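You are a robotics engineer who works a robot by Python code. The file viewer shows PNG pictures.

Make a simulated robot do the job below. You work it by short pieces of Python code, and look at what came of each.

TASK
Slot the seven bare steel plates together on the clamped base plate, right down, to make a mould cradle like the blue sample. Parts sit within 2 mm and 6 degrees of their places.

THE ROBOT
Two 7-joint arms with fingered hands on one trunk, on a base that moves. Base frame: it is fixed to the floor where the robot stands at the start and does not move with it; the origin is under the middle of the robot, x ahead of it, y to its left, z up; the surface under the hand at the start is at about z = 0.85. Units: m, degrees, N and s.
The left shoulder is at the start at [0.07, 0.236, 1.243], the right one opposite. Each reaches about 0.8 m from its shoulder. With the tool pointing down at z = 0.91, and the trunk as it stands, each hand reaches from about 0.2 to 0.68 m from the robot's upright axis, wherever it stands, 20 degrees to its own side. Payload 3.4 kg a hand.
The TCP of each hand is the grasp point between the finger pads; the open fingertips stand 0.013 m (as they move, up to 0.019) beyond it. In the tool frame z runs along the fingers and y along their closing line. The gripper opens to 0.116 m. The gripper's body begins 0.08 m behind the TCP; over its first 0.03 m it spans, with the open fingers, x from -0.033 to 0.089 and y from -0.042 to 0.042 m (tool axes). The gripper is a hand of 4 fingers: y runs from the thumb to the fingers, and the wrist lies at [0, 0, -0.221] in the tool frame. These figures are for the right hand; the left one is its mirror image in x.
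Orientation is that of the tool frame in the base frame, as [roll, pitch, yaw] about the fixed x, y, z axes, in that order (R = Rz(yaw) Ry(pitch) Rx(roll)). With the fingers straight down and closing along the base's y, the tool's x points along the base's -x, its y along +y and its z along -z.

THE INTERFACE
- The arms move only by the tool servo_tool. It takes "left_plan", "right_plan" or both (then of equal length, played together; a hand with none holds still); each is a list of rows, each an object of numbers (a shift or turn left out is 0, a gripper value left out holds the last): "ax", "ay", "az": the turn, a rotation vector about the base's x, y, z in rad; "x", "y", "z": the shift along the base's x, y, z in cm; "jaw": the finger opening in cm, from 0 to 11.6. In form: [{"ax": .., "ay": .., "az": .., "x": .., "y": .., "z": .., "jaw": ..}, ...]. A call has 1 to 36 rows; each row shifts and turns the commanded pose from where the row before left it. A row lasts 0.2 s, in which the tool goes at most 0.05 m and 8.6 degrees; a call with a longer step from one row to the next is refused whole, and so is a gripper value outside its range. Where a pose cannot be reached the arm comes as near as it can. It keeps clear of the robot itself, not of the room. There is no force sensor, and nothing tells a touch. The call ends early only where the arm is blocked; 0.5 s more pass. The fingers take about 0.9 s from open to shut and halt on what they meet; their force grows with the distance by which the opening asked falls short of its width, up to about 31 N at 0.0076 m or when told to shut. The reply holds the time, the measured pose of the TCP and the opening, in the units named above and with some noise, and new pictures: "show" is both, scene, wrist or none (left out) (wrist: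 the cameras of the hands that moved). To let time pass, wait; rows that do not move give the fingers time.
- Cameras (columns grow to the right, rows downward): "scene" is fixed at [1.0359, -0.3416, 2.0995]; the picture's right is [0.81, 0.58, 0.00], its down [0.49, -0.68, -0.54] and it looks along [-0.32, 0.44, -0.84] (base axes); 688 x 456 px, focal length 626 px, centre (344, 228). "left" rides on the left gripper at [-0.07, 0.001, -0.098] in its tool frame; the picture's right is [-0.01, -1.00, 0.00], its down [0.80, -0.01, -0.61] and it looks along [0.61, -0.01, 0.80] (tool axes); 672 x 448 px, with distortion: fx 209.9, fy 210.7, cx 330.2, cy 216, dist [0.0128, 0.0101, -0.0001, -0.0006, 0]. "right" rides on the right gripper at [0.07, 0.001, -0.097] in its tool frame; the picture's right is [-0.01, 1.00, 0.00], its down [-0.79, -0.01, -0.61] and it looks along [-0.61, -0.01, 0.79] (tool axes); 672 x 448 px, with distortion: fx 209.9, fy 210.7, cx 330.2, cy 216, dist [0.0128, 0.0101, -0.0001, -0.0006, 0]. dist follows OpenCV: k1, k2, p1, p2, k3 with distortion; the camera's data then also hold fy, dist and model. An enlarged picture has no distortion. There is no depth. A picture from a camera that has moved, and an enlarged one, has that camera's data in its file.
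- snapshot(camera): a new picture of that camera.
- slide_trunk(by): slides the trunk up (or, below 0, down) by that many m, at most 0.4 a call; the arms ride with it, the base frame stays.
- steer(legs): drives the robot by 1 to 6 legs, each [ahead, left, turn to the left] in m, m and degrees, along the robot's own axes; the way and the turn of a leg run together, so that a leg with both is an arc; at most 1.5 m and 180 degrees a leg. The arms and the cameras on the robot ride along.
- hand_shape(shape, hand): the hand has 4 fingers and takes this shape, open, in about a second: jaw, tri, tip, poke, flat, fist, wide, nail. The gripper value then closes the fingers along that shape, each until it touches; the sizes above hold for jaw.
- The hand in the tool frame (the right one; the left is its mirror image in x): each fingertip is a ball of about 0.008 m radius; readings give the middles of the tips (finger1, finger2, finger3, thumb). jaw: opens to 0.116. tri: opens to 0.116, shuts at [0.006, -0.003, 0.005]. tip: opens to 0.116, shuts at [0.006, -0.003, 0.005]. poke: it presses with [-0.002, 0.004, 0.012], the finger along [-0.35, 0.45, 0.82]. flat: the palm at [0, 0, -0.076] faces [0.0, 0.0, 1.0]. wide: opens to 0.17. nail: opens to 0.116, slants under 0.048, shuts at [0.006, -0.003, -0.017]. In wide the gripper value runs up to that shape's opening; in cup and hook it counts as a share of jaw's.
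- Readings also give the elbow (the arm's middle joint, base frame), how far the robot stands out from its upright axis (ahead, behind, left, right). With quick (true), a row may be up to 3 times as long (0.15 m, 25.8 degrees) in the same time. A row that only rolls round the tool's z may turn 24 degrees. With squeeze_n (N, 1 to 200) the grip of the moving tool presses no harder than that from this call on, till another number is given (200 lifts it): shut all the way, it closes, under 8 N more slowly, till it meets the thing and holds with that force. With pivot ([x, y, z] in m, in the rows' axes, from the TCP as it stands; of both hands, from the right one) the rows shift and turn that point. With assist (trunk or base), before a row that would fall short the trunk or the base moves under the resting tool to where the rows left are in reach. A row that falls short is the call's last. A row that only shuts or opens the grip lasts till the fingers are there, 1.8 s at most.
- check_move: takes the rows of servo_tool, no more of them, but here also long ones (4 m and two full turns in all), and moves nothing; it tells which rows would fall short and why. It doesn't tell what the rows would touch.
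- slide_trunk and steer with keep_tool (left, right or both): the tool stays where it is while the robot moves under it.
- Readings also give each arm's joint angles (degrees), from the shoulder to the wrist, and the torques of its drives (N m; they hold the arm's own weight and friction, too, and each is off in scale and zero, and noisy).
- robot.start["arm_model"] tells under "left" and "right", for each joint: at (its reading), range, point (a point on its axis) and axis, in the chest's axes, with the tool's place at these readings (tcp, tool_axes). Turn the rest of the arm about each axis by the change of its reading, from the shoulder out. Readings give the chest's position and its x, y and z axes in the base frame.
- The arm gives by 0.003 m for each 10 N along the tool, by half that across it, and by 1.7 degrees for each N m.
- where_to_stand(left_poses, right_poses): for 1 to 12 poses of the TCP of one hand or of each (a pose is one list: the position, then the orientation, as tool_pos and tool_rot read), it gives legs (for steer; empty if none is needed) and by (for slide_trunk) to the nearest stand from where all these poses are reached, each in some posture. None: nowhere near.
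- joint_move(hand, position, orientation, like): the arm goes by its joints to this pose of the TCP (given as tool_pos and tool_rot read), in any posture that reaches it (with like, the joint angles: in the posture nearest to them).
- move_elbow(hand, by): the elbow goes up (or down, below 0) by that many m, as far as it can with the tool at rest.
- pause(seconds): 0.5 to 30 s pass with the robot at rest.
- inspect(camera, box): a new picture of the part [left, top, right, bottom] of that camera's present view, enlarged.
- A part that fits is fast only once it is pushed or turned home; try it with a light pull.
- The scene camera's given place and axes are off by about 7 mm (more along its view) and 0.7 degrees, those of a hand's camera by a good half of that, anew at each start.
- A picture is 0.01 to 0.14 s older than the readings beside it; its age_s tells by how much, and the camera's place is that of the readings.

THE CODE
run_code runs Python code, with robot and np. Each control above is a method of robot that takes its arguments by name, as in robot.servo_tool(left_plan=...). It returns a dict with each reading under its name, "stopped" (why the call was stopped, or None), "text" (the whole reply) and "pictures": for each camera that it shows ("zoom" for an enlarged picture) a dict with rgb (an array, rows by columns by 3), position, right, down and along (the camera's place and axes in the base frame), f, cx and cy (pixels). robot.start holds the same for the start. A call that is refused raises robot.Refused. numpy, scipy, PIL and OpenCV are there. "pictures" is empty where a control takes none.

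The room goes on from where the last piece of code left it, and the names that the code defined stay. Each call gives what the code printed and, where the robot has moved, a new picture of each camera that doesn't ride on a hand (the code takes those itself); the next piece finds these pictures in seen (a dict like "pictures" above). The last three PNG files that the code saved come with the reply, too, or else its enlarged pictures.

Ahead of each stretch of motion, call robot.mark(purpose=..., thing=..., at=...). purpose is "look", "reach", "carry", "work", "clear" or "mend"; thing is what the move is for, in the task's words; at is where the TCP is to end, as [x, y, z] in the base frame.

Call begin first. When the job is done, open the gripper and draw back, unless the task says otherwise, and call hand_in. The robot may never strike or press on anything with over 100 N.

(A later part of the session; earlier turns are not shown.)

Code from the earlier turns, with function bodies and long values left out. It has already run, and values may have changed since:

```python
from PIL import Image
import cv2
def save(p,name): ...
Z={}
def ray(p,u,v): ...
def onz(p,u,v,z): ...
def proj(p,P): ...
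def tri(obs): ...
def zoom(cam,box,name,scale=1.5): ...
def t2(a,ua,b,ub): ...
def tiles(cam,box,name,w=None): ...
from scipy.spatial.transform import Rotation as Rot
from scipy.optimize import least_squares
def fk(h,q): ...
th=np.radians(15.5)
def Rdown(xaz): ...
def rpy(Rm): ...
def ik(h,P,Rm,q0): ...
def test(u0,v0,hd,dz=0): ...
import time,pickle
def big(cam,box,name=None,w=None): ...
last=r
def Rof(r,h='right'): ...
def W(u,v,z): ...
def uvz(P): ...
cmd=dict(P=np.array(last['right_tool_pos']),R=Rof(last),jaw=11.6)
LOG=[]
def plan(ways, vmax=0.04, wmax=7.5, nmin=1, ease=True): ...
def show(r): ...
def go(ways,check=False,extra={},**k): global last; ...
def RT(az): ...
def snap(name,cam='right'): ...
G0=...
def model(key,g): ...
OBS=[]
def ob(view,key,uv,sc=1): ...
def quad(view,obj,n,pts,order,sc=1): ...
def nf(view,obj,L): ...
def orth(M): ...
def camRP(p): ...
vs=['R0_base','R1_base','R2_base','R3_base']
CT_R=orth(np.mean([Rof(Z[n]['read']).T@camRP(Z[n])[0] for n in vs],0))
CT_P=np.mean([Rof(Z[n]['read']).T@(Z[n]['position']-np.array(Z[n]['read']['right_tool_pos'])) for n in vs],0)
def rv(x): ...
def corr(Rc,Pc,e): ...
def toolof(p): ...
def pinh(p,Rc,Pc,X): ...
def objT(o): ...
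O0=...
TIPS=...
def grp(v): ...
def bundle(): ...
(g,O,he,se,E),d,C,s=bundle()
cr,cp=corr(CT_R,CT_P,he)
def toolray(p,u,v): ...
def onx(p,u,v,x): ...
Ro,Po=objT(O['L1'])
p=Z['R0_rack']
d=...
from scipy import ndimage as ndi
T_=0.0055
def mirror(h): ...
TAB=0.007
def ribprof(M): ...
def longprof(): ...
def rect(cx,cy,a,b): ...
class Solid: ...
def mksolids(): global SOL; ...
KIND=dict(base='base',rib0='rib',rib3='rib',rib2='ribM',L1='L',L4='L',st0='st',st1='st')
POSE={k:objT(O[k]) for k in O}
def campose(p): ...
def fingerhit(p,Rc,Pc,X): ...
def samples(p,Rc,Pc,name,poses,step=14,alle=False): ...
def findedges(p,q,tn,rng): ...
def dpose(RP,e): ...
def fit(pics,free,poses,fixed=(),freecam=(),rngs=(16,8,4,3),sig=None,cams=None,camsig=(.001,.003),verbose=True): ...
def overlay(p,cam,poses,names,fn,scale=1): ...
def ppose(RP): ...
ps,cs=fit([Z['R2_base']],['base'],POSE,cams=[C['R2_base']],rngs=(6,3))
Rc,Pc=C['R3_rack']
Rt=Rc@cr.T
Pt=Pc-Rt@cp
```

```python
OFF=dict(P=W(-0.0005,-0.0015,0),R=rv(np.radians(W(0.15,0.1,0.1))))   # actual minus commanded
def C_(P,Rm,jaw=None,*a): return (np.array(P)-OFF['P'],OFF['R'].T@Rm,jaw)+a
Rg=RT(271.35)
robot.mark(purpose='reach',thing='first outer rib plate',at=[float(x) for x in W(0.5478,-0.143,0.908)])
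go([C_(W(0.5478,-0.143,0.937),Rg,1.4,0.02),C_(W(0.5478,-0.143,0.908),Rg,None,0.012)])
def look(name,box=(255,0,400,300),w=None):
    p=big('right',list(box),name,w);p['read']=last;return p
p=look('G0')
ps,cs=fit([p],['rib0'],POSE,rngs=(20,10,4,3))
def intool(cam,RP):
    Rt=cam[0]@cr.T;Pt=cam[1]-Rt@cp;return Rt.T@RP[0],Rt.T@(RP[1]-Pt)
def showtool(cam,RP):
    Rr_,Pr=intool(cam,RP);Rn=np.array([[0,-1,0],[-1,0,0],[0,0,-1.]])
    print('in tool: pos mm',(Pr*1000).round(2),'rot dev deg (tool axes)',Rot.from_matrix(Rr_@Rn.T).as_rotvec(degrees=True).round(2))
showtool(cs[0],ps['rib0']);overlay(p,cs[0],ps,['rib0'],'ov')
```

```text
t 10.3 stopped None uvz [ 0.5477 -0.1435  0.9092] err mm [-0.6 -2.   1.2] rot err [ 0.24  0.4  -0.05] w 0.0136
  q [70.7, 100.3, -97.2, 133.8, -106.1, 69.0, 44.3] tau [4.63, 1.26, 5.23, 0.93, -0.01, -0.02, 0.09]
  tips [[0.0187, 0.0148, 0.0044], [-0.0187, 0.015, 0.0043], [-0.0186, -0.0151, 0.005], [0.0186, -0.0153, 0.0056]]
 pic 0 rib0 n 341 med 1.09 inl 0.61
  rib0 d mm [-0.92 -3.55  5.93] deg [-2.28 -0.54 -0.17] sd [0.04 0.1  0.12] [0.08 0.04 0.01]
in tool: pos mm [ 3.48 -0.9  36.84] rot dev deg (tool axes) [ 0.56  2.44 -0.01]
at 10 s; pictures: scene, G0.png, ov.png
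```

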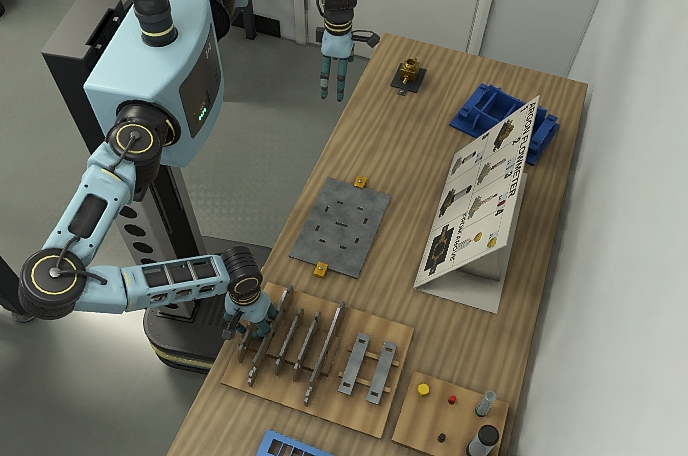

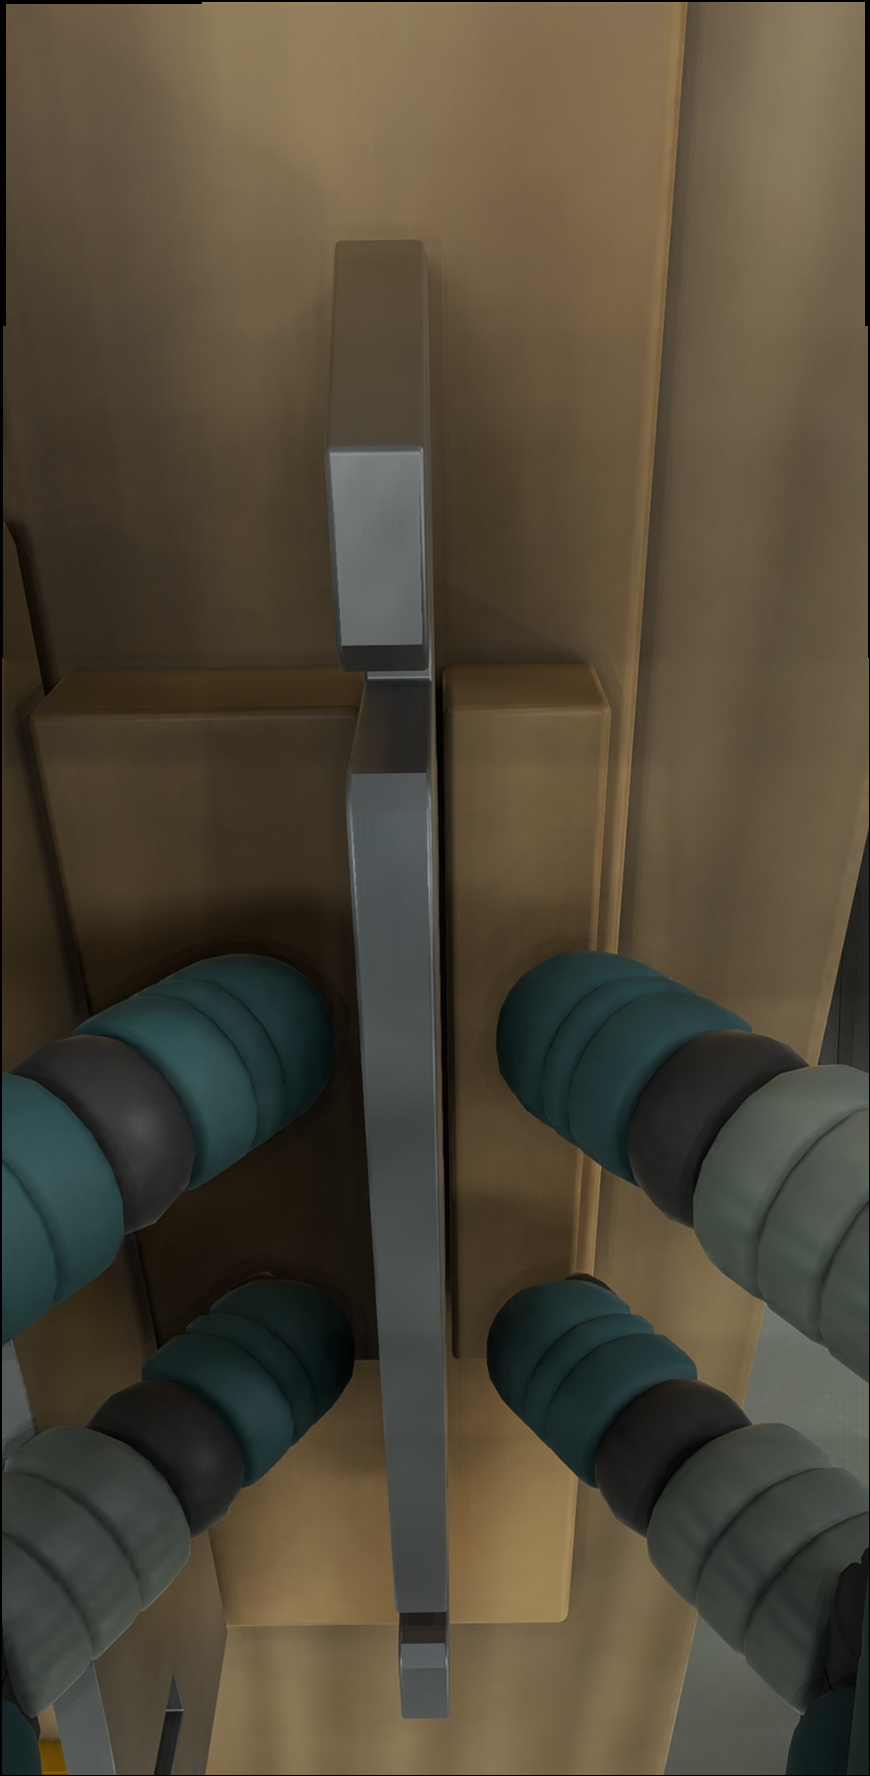

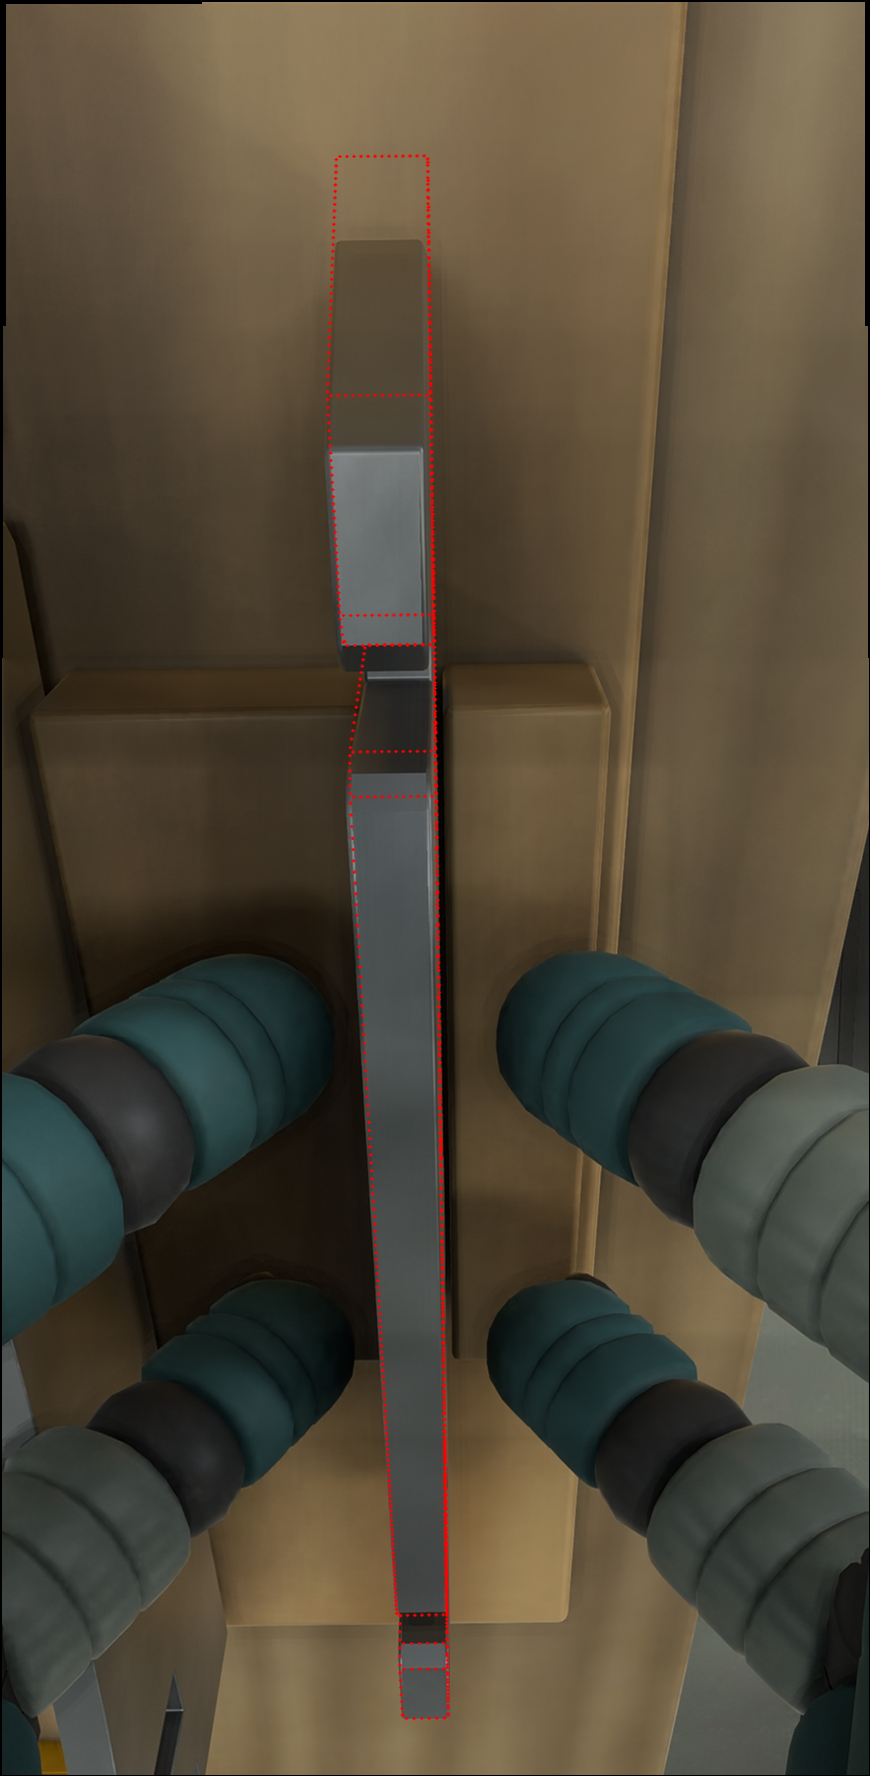

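```python
def samples(p,Rc,Pc,name,poses,step=20,alle=False):
    so=SOL[KIND[name]];Ro,Po=poses[name];X=[];D=[]
    for a,b in (so.edges if alle else so.use):
        if min(((Ro@a+Po-Pc)@Rc)[2],((Ro@b+Po-Pc)@Rc)[2])<.01: continue
        q=pinh(p,Rc,Pc,np.array([Ro@a+Po,Ro@b+Po]));Lp=np.linalg.norm(q[1]-q[0])
        if Lp<9 and not alle: continue
        n=int(min(400,max(1,Lp//step)));ts=(np.arange(n)+.5)/n
        if not alle and so.k==0 and a[0]!=b[0]: ts=np.linspace(.25,.75,int(np.clip(Lp//5,2,8)))
        for t in ts: X.append(a+(b-a)*t);D.append((b-a)/np.linalg.norm(b-a))
    X=np.array(X);D=np.array(D)
    if len(X)==0: return X,D
    Xw=X@Ro.T+Po;q=pinh(p,Rc,Pc,Xw);H,Wd=p['rgb'].shape[:2]
    ok=(q[:,0]>14)&(q[:,0]<Wd-14)&(q[:,1]>14)&(q[:,1]<H-14);X,D,Xw=X[ok],D[ok],Xw[ok]
    if len(X)==0: return X,D
    ok=~fingerhit(p,Rc,Pc,Xw)
    for k,(R2,P2) in poses.items():
        if k=='base' and name!='base': mg=-.0002
        else: mg=-.00015 if k==name else .0006
        ok&=~SOL[KIND[k]].hit(R2.T@(Pc-P2),(Xw-P2)@R2,mg)
    if name=='base': ok&=~((np.abs(X[:,0])<.016)&(np.abs(X[:,1])>.11))
    return X[ok],D[ok]
def fit(pics,free,poses,fixed=(),freecam=(),rngs=(12,8,5,4),sig=None,cams=None,camsig=(.001,.003),verbose=True):
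    poses=dict(poses);cams=list(cams) if cams else [campose(p) for p in pics];P0=dict(poses);c0=list(cams);sig=sig or {}
    n6=6*(len(free)+len(freecam));x=np.zeros(n6+len(pics))
    def cur(x):
        ps=dict(P0);cs=list(c0)
        for j,k in enumerate(free): ps[k]=dpose(P0[k],x[6*j:6*j+6])
        for j,k in enumerate(freecam): cs[k]=dpose(c0[k],x[6*(j+len(free)):6*(j+len(free))+6])
        return ps,cs
    ex=lambda s: np.repeat(s,3) if len(s)==2 else np.array(s)
    pri=np.concatenate([ex(sig.get(k,(.002,.02))) for k in free]+[ex(camsig) for k in freecam]+[np.full(len(pics),.0002)])
    for rng in rngs:
        poses,cams=cur(x);M=[]
        for ip,p in enumerate(pics):
            for k in list(free)+list(fixed):
                X,D=samples(p,*cams[ip],k,poses)
                if len(X)==0: continue
                B=np.zeros_like(X)
                if SOL[KIND[k]].k==0: B[:,0]=np.sign(X[:,0])*(np.abs(D[:,0])<.5)
                Ro,Po=poses[k];q=pinh(p,*cams[ip],(X+B*x[n6+ip])@Ro.T+Po);tn=pinh(p,*cams[ip],(X+B*x[n6+ip]+D*1e-4)@Ro.T+Po)-q;tn/=np.linalg.norm(tn,axis=1)[:,None]
                m,nr,ok=findedges(p,q,tn,rng if p['cam']!='scene' else max(2.5,rng*.5))
                # bevelled long edges are less sure than cross edges when seen from close by
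                px=p['f']/np.linalg.norm(X@Ro.T+Po-cams[ip][1],axis=1)*1e-3
                wt=1/np.sqrt(1+(px*np.where(B[:,0]!=0,.2,.07))**2)
                if ok.any(): M.append((ip,k,X[ok],m[ok],nr[ok]*wt[ok,None],B[ok]))
        fs=max(1,rng/5)
        def res(x):
            ps,cs=cur(x);r_=np.concatenate([((pinh(pics[ip],*cs[ip],(X+B*x[n6+ip])@ps[k][0].T+ps[k][1])-m)*nr).sum(1) for ip,k,X,m,nr,B in M])
            return np.r_[np.sign(r_)*fs*np.sqrt(np.log1p((r_/fs)**2)),2*x/pri]
        s=least_squares(res,x,x_scale=1e-3);x=s.x
    poses,cams=cur(x);i=0
    if verbose:
        for ip,k,X,m,nr,B in M:
            r_=s.fun[i:i+len(X)];i+=len(X);print(' pic',ip,k,'n',len(X),'med',np.median(np.abs(r_)).round(2),'inl',(np.abs(r_)<1.1).mean().round(2),'dT',round(x[n6+ip]*1e3,2))
        sd=np.sqrt(np.diag(np.linalg.inv(s.jac.T@s.jac)))
        for j,k in enumerate(list(free)+list(freecam)): print(' ',k,'d mm',(uvz(x[6*j:6*j+3])*1000).round(2),'deg',np.degrees(uvz(x[6*j+3:6*j+6])).round(2),'sd',(sd[6*j:6*j+3]*1000).round(2),np.degrees(sd[6*j+3:6*j+6]).round(2))
    return poses,cams
p=Z['G0']
overlay(p,campose(p),POSE,['rib0'],'ov0')
ps,cs=fit([p],['rib0'],POSE)
showtool(cs[0],ps['rib0']);overlay(p,cs[0],ps,['rib0'],'ov')
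for uv,x in [((245,1042),.019),((586,1040),.019),((283,1350),-.019),((557,1350),-.019)]: print(onx(p,*uv,x))
a=np.hstack([np.array(Image.open(n+'.png')) [:,250:520] for n in('ov0','ov')]);Image.fromarray(a).save('ov.png');import os;os.remove('ov0.png')
```

```text
pic 0 rib0 n 241 med 0.32 inl 0.9 dT 0.22
  rib0 d mm [-0.88 -1.26 -0.64] deg [-0.65 -0.09  0.05] sd [0.04 0.08 0.11] [0.07 0.05 0.02]
in tool: pos mm [ 1.2  -1.02 43.41] rot dev deg (tool axes) [ 0.15  0.8  -0.24]
[ 0.019  -0.0151  0.0036]
[0.019  0.0153 0.0036]
[-0.019  -0.0152  0.0054]
[-0.019   0.0145  0.0051]
at 10 s; pictures: ov.png
```

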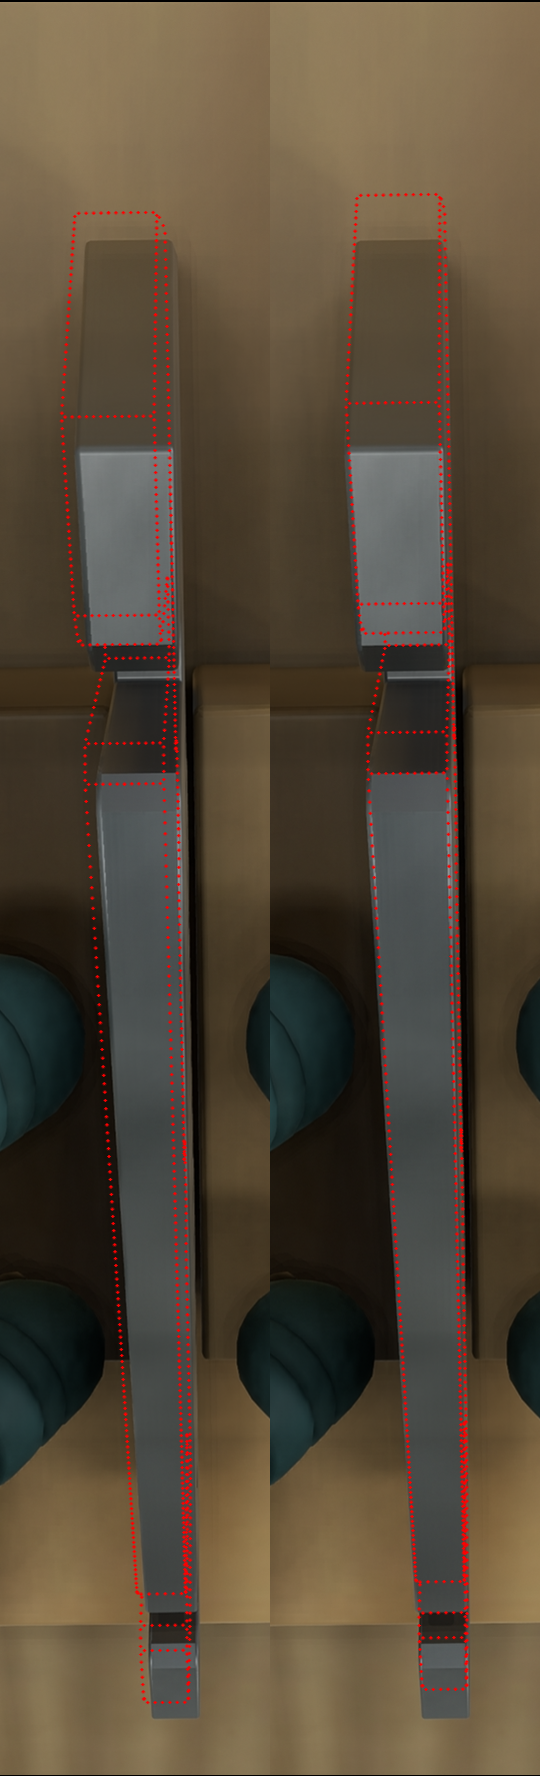

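```python
def ptfit(p,cam,RP,pts,sig=(.002,.02)):
    X=np.array([q[0] for q in pts],float);uv=np.array([q[1] for q in pts],float)-.5
    def res(x):
        R_,P_=dpose(RP,x);return np.r_[(pinh(p,*cam,X@R_.T+P_)-uv).ravel()/1.5,x/np.repeat(sig,3)]
    s=least_squares(res,np.zeros(6),x_scale=1e-3);print('ptfit res',(s.fun[:-6]*1.5).round(1),'d',uvz(s.x[:3])*1000,np.degrees(uvz(s.x[3:])));return dpose(RP,s.x)
h=g['h']
pts=[((0,-g['a'],g['hs']),(382,240)),((0,-g['s3'],h),(376.5,447)),((0,-g['s2'],h),(383.5,645)),((0,-g['n2'],h-.002),(385,670)),((0,-g['n1'],.022),(400,680)),((0,-g['n1'],h-.002),(392,773)),((0,-g['s1'],h),(391,810)),((0,g['s1'],h),(422.5,1612)),((0,g['n2'],h-.002),(424,1643)),((0,g['s2'],h),(424,1668)),((0,g['s3'],h),(425,1718))]
cam=campose(p);P1=dict(POSE);P1['rib0']=ptfit(p,cam,POSE['rib0'],pts)
showtool(cam,P1['rib0'])
ps,cs=fit([p],['rib0'],P1,rngs=(6,5,4))
showtool(cs[0],ps['rib0']);overlay(p,cs[0],ps,['rib0'],'ov')
Image.open('ov.png').crop((250,150,520,1770)).save('ov.png')
print(uvz(toolof(p)[1]),uvz(last['right_tool_pos']))
```

```text
ptfit res [-0.1 -0.3 -0.1  0.3  0.6 -0.8  1.5  2.5  0.1 -0.2 -1.7 -2.8 -0.4  1.  -0.7 -0.2 -0.2 -0.5 -0.  -0.3  1.   1.1] d [-1.1067  1.4267  1.3833] [ 0.0209 -0.0772  0.043 ]
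in tool: pos mm [-1.49 -0.84 41.39] rot dev deg (tool axes) [ 0.15  0.12 -0.24]
 pic 0 rib0 n 299 med 0.43 inl 0.93 dT 0.24
  rib0 d mm [ 0.19 -0.02  0.11] deg [-0.09 -0.2  -0.02] sd [0.04 0.04 0.05] [0.05 0.06 0.02]
in tool: pos mm [-1.47 -1.02 41.28] rot dev deg (tool axes) [ 0.35  0.21 -0.21]
[ 0.5465 -0.1432  0.9093] [ 0.5477 -0.1435  0.9092]
at 10 s; pictures: ov.png
```

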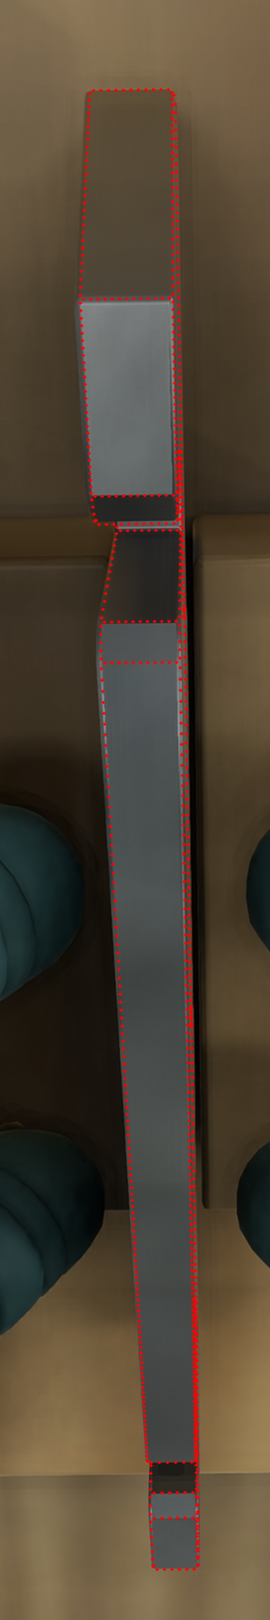

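```python
def rows_raw(rows,**k):
    global last
    r=robot.servo_tool(right_plan=rows,**k)
    for w in rows:
        cmd['P']=cmd['P']+np.array([w.get(a,0) for a in 'xyz'])/100
        cmd['R']=rv([w.get(a,0) for a in('ax','ay','az')])@cmd['R']
        if 'jaw' in w: cmd['jaw']=w['jaw']
    last=r;LOG.append((r,dict(cmd)));show(r)
    if r['stopped']: print(r['text'])
    return r
def row(d=(0,0,0),a=(0,0,0),jaw=None):
    # d in mm and a in degrees, table axes
    d=W(*d)/10;a=np.radians(W(*a));w=dict(x=float(d[0]),y=float(d[1]),z=float(d[2]),ax=float(a[0]),ay=float(a[1]),az=float(a[2]))
    if jaw is not None: w['jaw']=float(jaw)
    return w
rows_raw([row((0.7,0.5,0)),row(),dict(jaw=0)])
robot.mark(purpose='carry',thing='first outer rib plate',at=[float(x) for x in W(0.6224,0.2487,0.898)])
P=cmd['P']
go([(P+[0,0,0.022],cmd['R'],None,0.012),(P+[0,0,0.085],cmd['R'],None,0.03)])
p=look('G0b',(275,0,385,300))
zoom('scene',[200,255,315,380],'s_h',2);
```

```text
t 12.7 stopped None uvz [ 0.5484 -0.1413  0.9092] err mm [-0.6 -0.3  1.2] rot err [ 0.24  0.4  -0.05] w 0.0024
  q [70.7, 100.1, -97.2, 134.0, -106.2, 69.1, 44.7] tau [6.49, 1.86, 7.13, 1.99, 0.05, 0.1, 0.02]
  tips [[0.0192, 0.0082, 0.0033], [-0.0183, 0.0084, 0.0037], [-0.0188, -0.0071, 0.0044], [0.0193, -0.0076, 0.0028]]
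t 14.8 stopped None uvz [ 0.5477 -0.1432  0.9944] err mm [-1.3 -2.2  1.4] rot err [ 0.24  0.4  -0.05] w 0.0028
  q [80.0, 105.7, -87.2, 138.9, -93.2, 83.5, 41.5] tau [4.35, -0.05, 6.69, 1.2, -0.05, 0.03, 0.01]
  tips [[0.0192, 0.0082, 0.0033], [-0.0183, 0.0084, 0.0037], [-0.0188, -0.0071, 0.0044], [0.0193, -0.0076, 0.0028]]
at 15 s; pictures: scene, G0b.png, s_h.png
```

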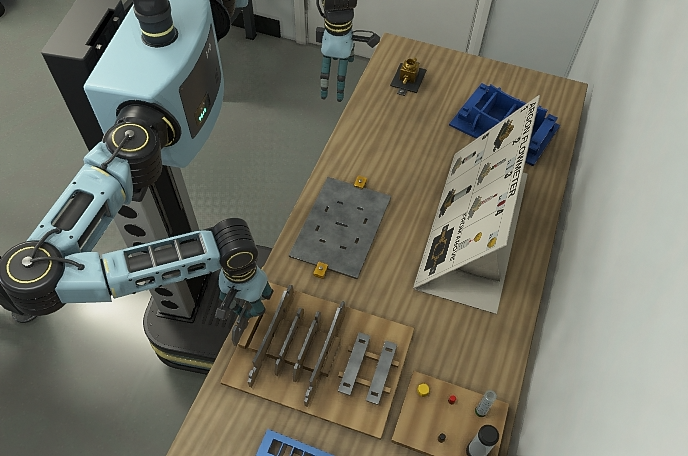

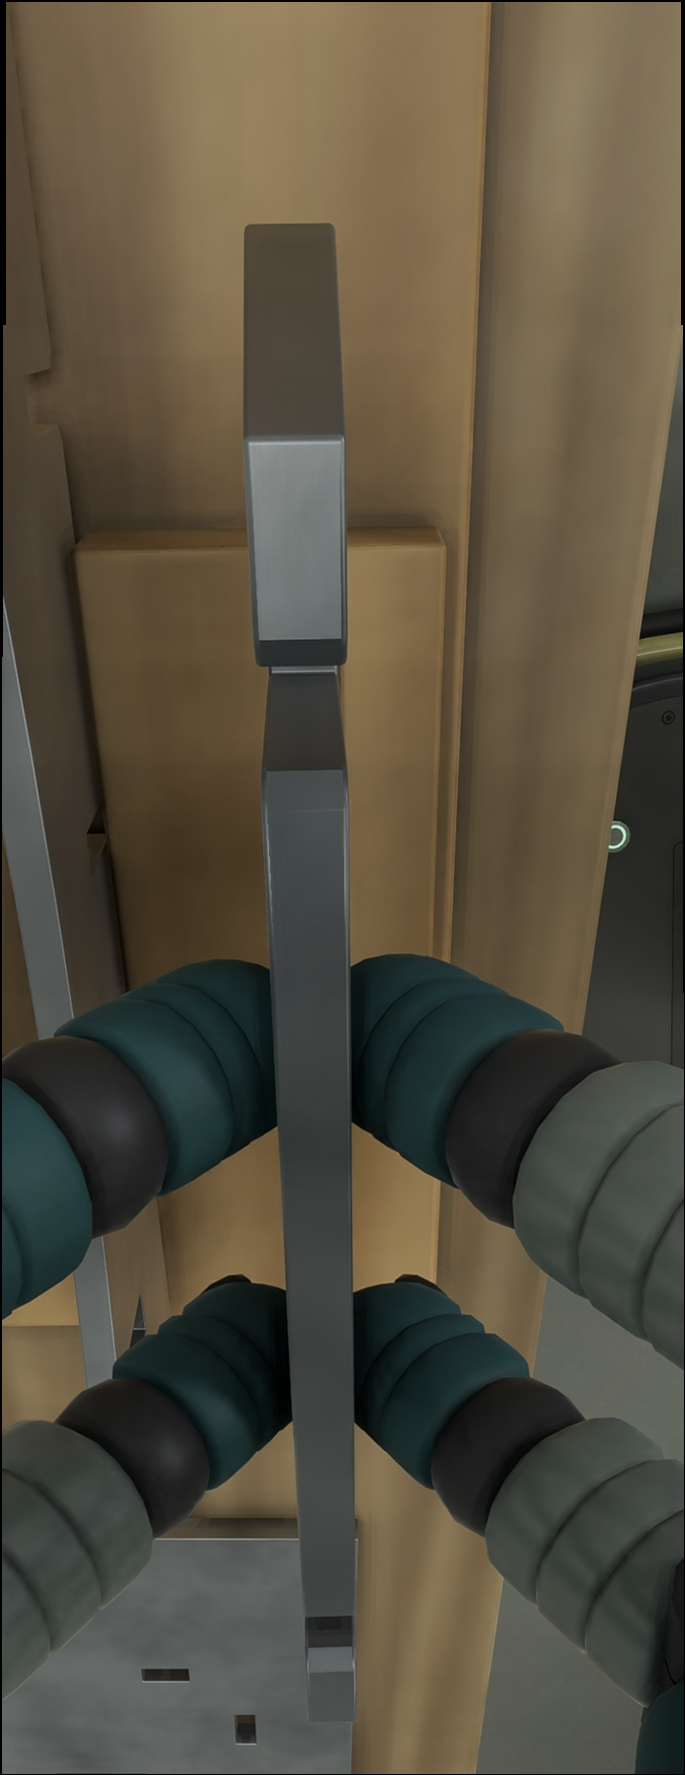

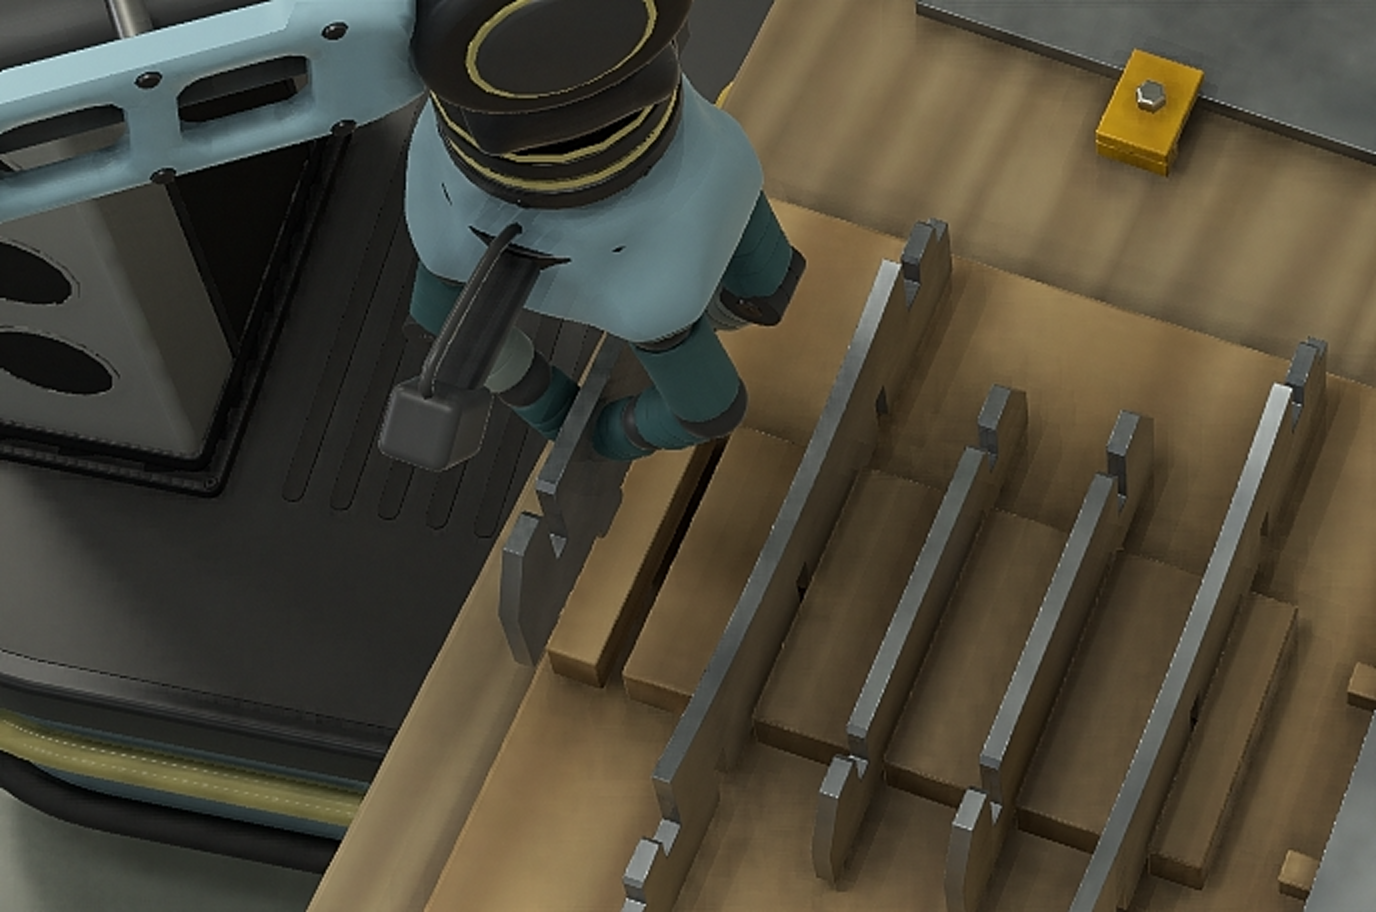

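```python
def gsearch(p,cam,name,poses,rs=3,rz=2.5,rp=1.0,rt=2,rr=3,ry=1):
    # coarse search in the part's own axes; x: thickness, y: length, z: up
    X,D=samples(p,*cam,name,poses);Ro,Po=poses[name]
    if 'gx' not in p:
        f=ndi.gaussian_filter(p['rgb'].astype(np.float32),(2,2,0));p['gx']=np.gradient(f,axis=1);p['gy']=np.gradient(f,axis=0)
    q=pinh(p,*cam,X@Ro.T+Po);tn=pinh(p,*cam,(X+D*1e-4)@Ro.T+Po)-q;tn/=np.linalg.norm(tn,axis=1)[:,None];nr=np.stack([-tn[:,1],tn[:,0]],1)
    cross=np.abs(D[:,0])>.9;H,Wd=p['rgb'].shape[:2];c=np.array([0,0,.04 if SOL[KIND[name]].k==0 else 0])
    def score(e,m):
        Y=(X[m]-c)@rv(np.radians(e[3:])).T+c+e[:3]*1e-3;q=np.round(pinh(p,*cam,Y@Ro.T+Po)).astype(int);i=np.clip(q[:,1],0,H-1);j=np.clip(q[:,0],0,Wd-1)
        return np.tanh(np.linalg.norm(p['gx'][i,j]*nr[m,:1]+p['gy'][i,j]*nr[m,1:],axis=1)/5).mean()
    e=np.zeros(6)
    for it in range(2):
        best=max(((score(np.array([e[0],s,z,pt,e[4],e[5]]),cross),s,z,pt) for s in np.arange(-rs,rs+.01,.2) for z in np.arange(-rz,rz+.01,.25) for pt in np.arange(-rp,rp+.01,.25)));e[1:4]=best[1:]
        b2=max(((score(np.array([t,e[1],e[2],e[3],r,y]),~cross),t,r,y) for t in np.arange(-rt,rt+.01,.15) for r in np.arange(-rr,rr+.01,.5) for y in np.arange(-ry,ry+.01,.2)));e[0],e[4],e[5]=b2[1:]
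    print('gsearch',e.round(2),round(best[0],2),round(b2[0],2))
    Rn=rv(np.radians(e[3:]));return Ro@Rn,Po+Ro@(c-Rn@c+e[:3]*1e-3)
def fromtool(cam,IT):
    Rt=cam[0]@cr.T;Pt=cam[1]-Rt@cp;return Rt@IT[0],Pt+Rt@IT[1]
IT=intool(cs[0],ps['rib0'])
p=Z['G0b'];cam=campose(p);P1=dict(POSE);P1['rib0']=fromtool(cam,IT)
t0=time.time();P1['rib0']=gsearch(p,cam,'rib0',P1);print(time.time()-t0)
ps,cs=fit([p],['rib0'],P1,rngs=(6,5,4))
showtool(cs[0],ps['rib0']);overlay(p,cs[0],ps,['rib0'],'ov')
Image.open('ov.png').crop((170,150,440,1770)).save('ov.png')
IT=intool(cs[0],ps['rib0'])
```

```text
gsearch [-1.7 -0.6  1.5 -0.5  0.5  0.2] 0.84 0.79
4.358738899230957
 pic 0 rib0 n 290 med 0.46 inl 0.91 dT 0.19
  rib0 d mm [ 0.26 -0.08  0.09] deg [-0.06 -0.3  -0.04] sd [0.05 0.04 0.05] [0.04 0.06 0.02]
in tool: pos mm [-0.43  0.77 39.7 ] rot dev deg (tool axes) [ 0.16  0.79 -0.37]
at 15 s; pictures: ov.png
```

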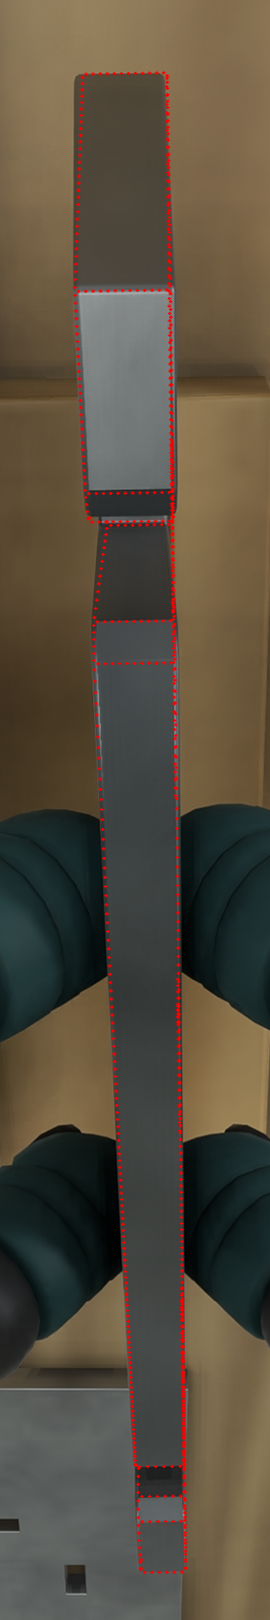

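```python
Rz90=Rot.from_euler('z',90,degrees=True).as_matrix()
def target(bp,a,b,z,turn): return bp[0]@(Rz90 if turn else np.eye(3)),bp[1]+bp[0]@np.array([a,b,z])
def toolfor(RP,IT):
    Rt=RP[0]@IT[0].T;return RP[1]-Rt@IT[1],Rt
Ph,Rh=toolfor(target(POSE['base'],0,.060,.017,1),IT);print(uvz(Ph))
OFF['P']=W(-0.0006,-0.001,0.001);OFF['R']=rv(np.radians(W(0.2,0.3,0.0)))
ways=[C_(W(0.60,0.10,0.99),RT(335),None),C_(Ph+[0,0,.035],Rh,None,0.035),C_(Ph,Rh,None,0.015)]
go(ways,check=True)
go(ways)
snap('r4')
```

```text
[0.6234 0.2495 0.9134]
17 every row is in reach
right fingertips at the last pose, as now bent (base frame): [[0.554, 0.403, 0.909], [0.518, 0.393, 0.909], [0.514, 0.408, 0.909], [0.55, 0.418, 0.91]]
t 19.4 stopped None uvz [0.6222 0.2494 0.9134] err mm [-1.9 -1.1  1. ] rot err [-0.24  0.01  0.15] w 0.0
  q [76.7, 14.6, -93.4, 90.6, -102.7, 84.1, -3.3] tau [16.59, -1.69, 7.75, 0.99, 0.0, 0.06, -0.1]
  tips [[0.0193, 0.0049, 0.004], [-0.0187, 0.0044, 0.005], [-0.0193, -0.0044, 0.003], [0.0184, -0.0026, 0.0029]]
at 19 s; pictures: scene, r4.png
```

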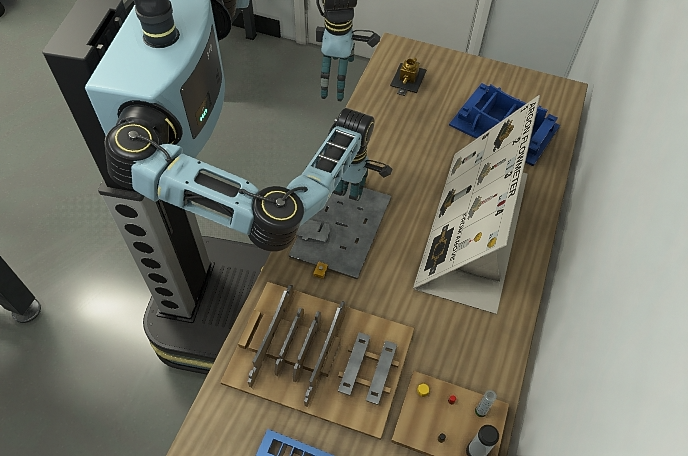

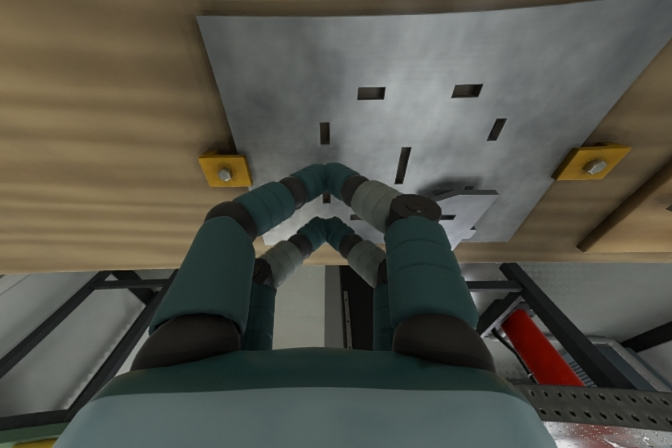

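```python
print(last['text'])
p=big('scene',[275,170,400,285],'S_drop');p['read']=last
p=look('D0',(400,150,540,260))
zoom('right',[220,130,450,290],'r_f',2);
```

```text
time_s: 19.4
left_tool_pos: [0.3865, 0.5532, 1.0918]
left_tool_rot: [-180.0, -0.2, -155.2]
left_gripper_width: 0.1158
left_shape: jaw
left_fingertips: [[-0.0179, 0.0662, 0.0055], [0.0195, 0.0663, 0.0047], [0.0191, -0.0661, 0.0054], [-0.0186, -0.0655, 0.0048]]
left_joint angles: [76.5, 60.7, -60.2, 130.4, -83.3, 107.8, -20.9]
left_joint torques: [9.6, 1.21, 5.76, -0.14, -0.07, -0.04, 0.05]
left_elbow: [0.1568, 0.7309, 1.2179]
right_tool_pos: [0.5329, 0.4066, 0.9134]
right_tool_rot: [179.4, 0.5, 15.2]
right_gripper_width: 0.0
right_shape: jaw
right_fingertips: [[0.0193, 0.0049, 0.004], [-0.0187, 0.0044, 0.005], [-0.0193, -0.0044, 0.003], [0.0184, -0.0026, 0.0029]]
right_joint angles: [76.7, 14.6, -93.4, 90.6, -102.7, 84.1, -3.3]
right_joint torques: [16.59, -1.69, 7.75, 0.99, 0.0, 0.06, -0.1]
right_elbow: [0.5647, 0.1078, 1.1763]
right joints allow a turn about the tool's z of: [180.0, -170.0]
trunk travel left (down, up): [-0.75, 0.19]
robot x, y, heading: [0.1463, 0.2191, 24.9]
stands out: [0.526, 0.263, 0.533, 0.334]
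chest position: [0.1495, 0.2196, 1.2409]
chest axes: [[0.908, 0.419, -0.0027], [-0.419, 0.908, -0.0009], [0.0021, 0.0019, 1.0]]
at 19 s; pictures: S_drop.png, D0.png, r_f.png
```

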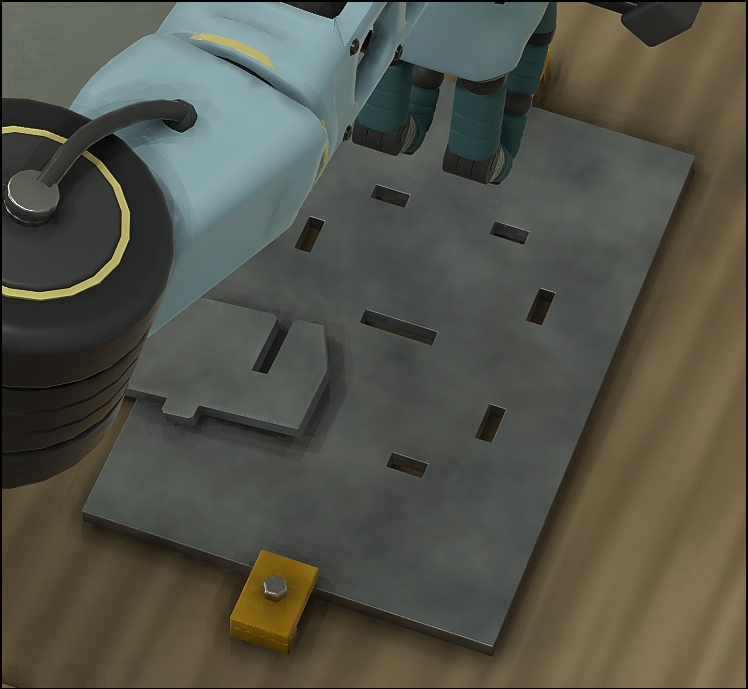

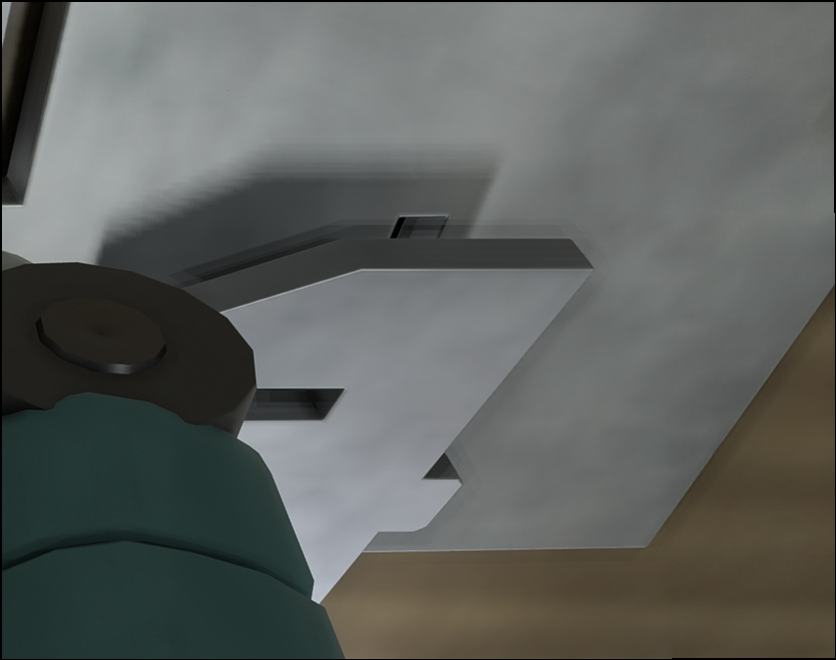

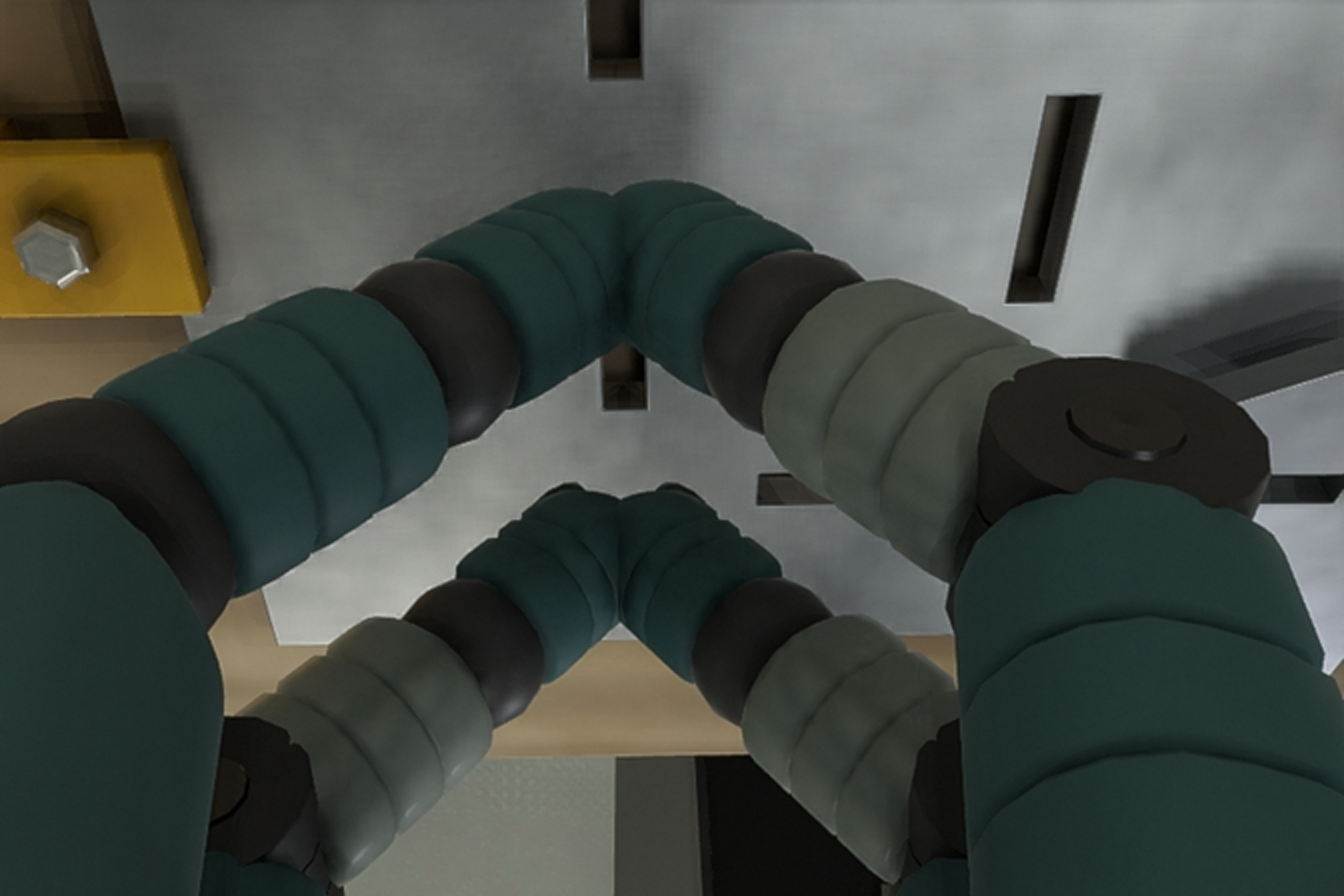

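```python
p=Z['D0'];cam=campose(p);ps_=Z['S_drop'];cs_=campose(ps_)
def tri2(L):
    A=np.zeros((3,3));b=np.zeros(3)
    for p,c,u,v in L:
        d=c[0]@np.array([(u-.5-p['cx'])/p['f'],(v-.5-p['cy'])/p['f'],1]);d/=np.linalg.norm(d);M=np.eye(3)-np.outer(d,d);A+=M;b+=M@c[1]
    return np.linalg.solve(A,b)
for a,b in [((594,268),(298,430)),((362,269),(329,369)),((462,483),(189,418))]: print(uvz(tri2([(p,cam,*a),(ps_,cs_,*b)])))
POSE.pop('rib0')
Rg=RT(271.38);OFF['P']=W(-0.001,-0.0007,0.001);OFF['R']=rv(np.radians(W(0.2,0.3,0.0)))
c3=uvz(POSE['rib3'][1])
robot.mark(purpose='reach',thing='second outer rib plate',at=[float(x) for x in W(c3[0],c3[1],0.907)])
go([C_(W(0.625,0.21,0.96),RT(352),None),C_(W(c3[0]-.003,c3[1]+.03,0.965),RT(276),1.2),C_(W(c3[0],c3[1],0.936),Rg,None,0.02)])
p=look('G1',(255,0,400,290))
P1=dict(POSE);cam=campose(p);P1['rib3']=gsearch(p,cam,'rib3',P1,rp=.5,rr=1,ry=.4)
ps,cs=fit([p],['rib3'],P1,rngs=(6,5,4));showtool(cs[0],ps['rib3'])
q=big('scene',[250,185,365,275],'S_drop2');q['read']=last
```

```text
[0.6067 0.1172 0.8756]
[0.6079 0.1475 0.8767]
[0.563  0.1116 0.8681]
t 23.8 stopped None uvz [ 0.6687 -0.1409  0.9363] err mm [-0.6 -1.5  1.3] rot err [-0.2   0.39  0.12] w 0.0112
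  q [71.4, 81.1, -85.2, 109.9, -97.8, 78.4, 37.3] tau [10.32, 0.65, 7.77, 1.44, -0.03, 0.06, -0.01]
  tips [[0.0188, 0.0142, 0.0059], [-0.0186, 0.0141, 0.0051], [-0.0189, -0.0132, 0.0038], [0.0194, -0.0147, 0.0049]]
gsearch [-2.    2.4   1.25  0.25  0.    0.2 ] 0.88 0.77
 pic 0 rib3 n 270 med 0.19 inl 0.93 dT 0.23
  rib3 d mm [ 0.24 -0.22  0.18] deg [-0.18 -0.45 -0.12] sd [0.04 0.04 0.06] [0.05 0.05 0.02]
in tool: pos mm [-2.   -0.04 68.67] rot dev deg (tool axes) [ 0.06 -0.31  0.03]
at 24 s; pictures: scene, G1.png, S_drop2.png
```

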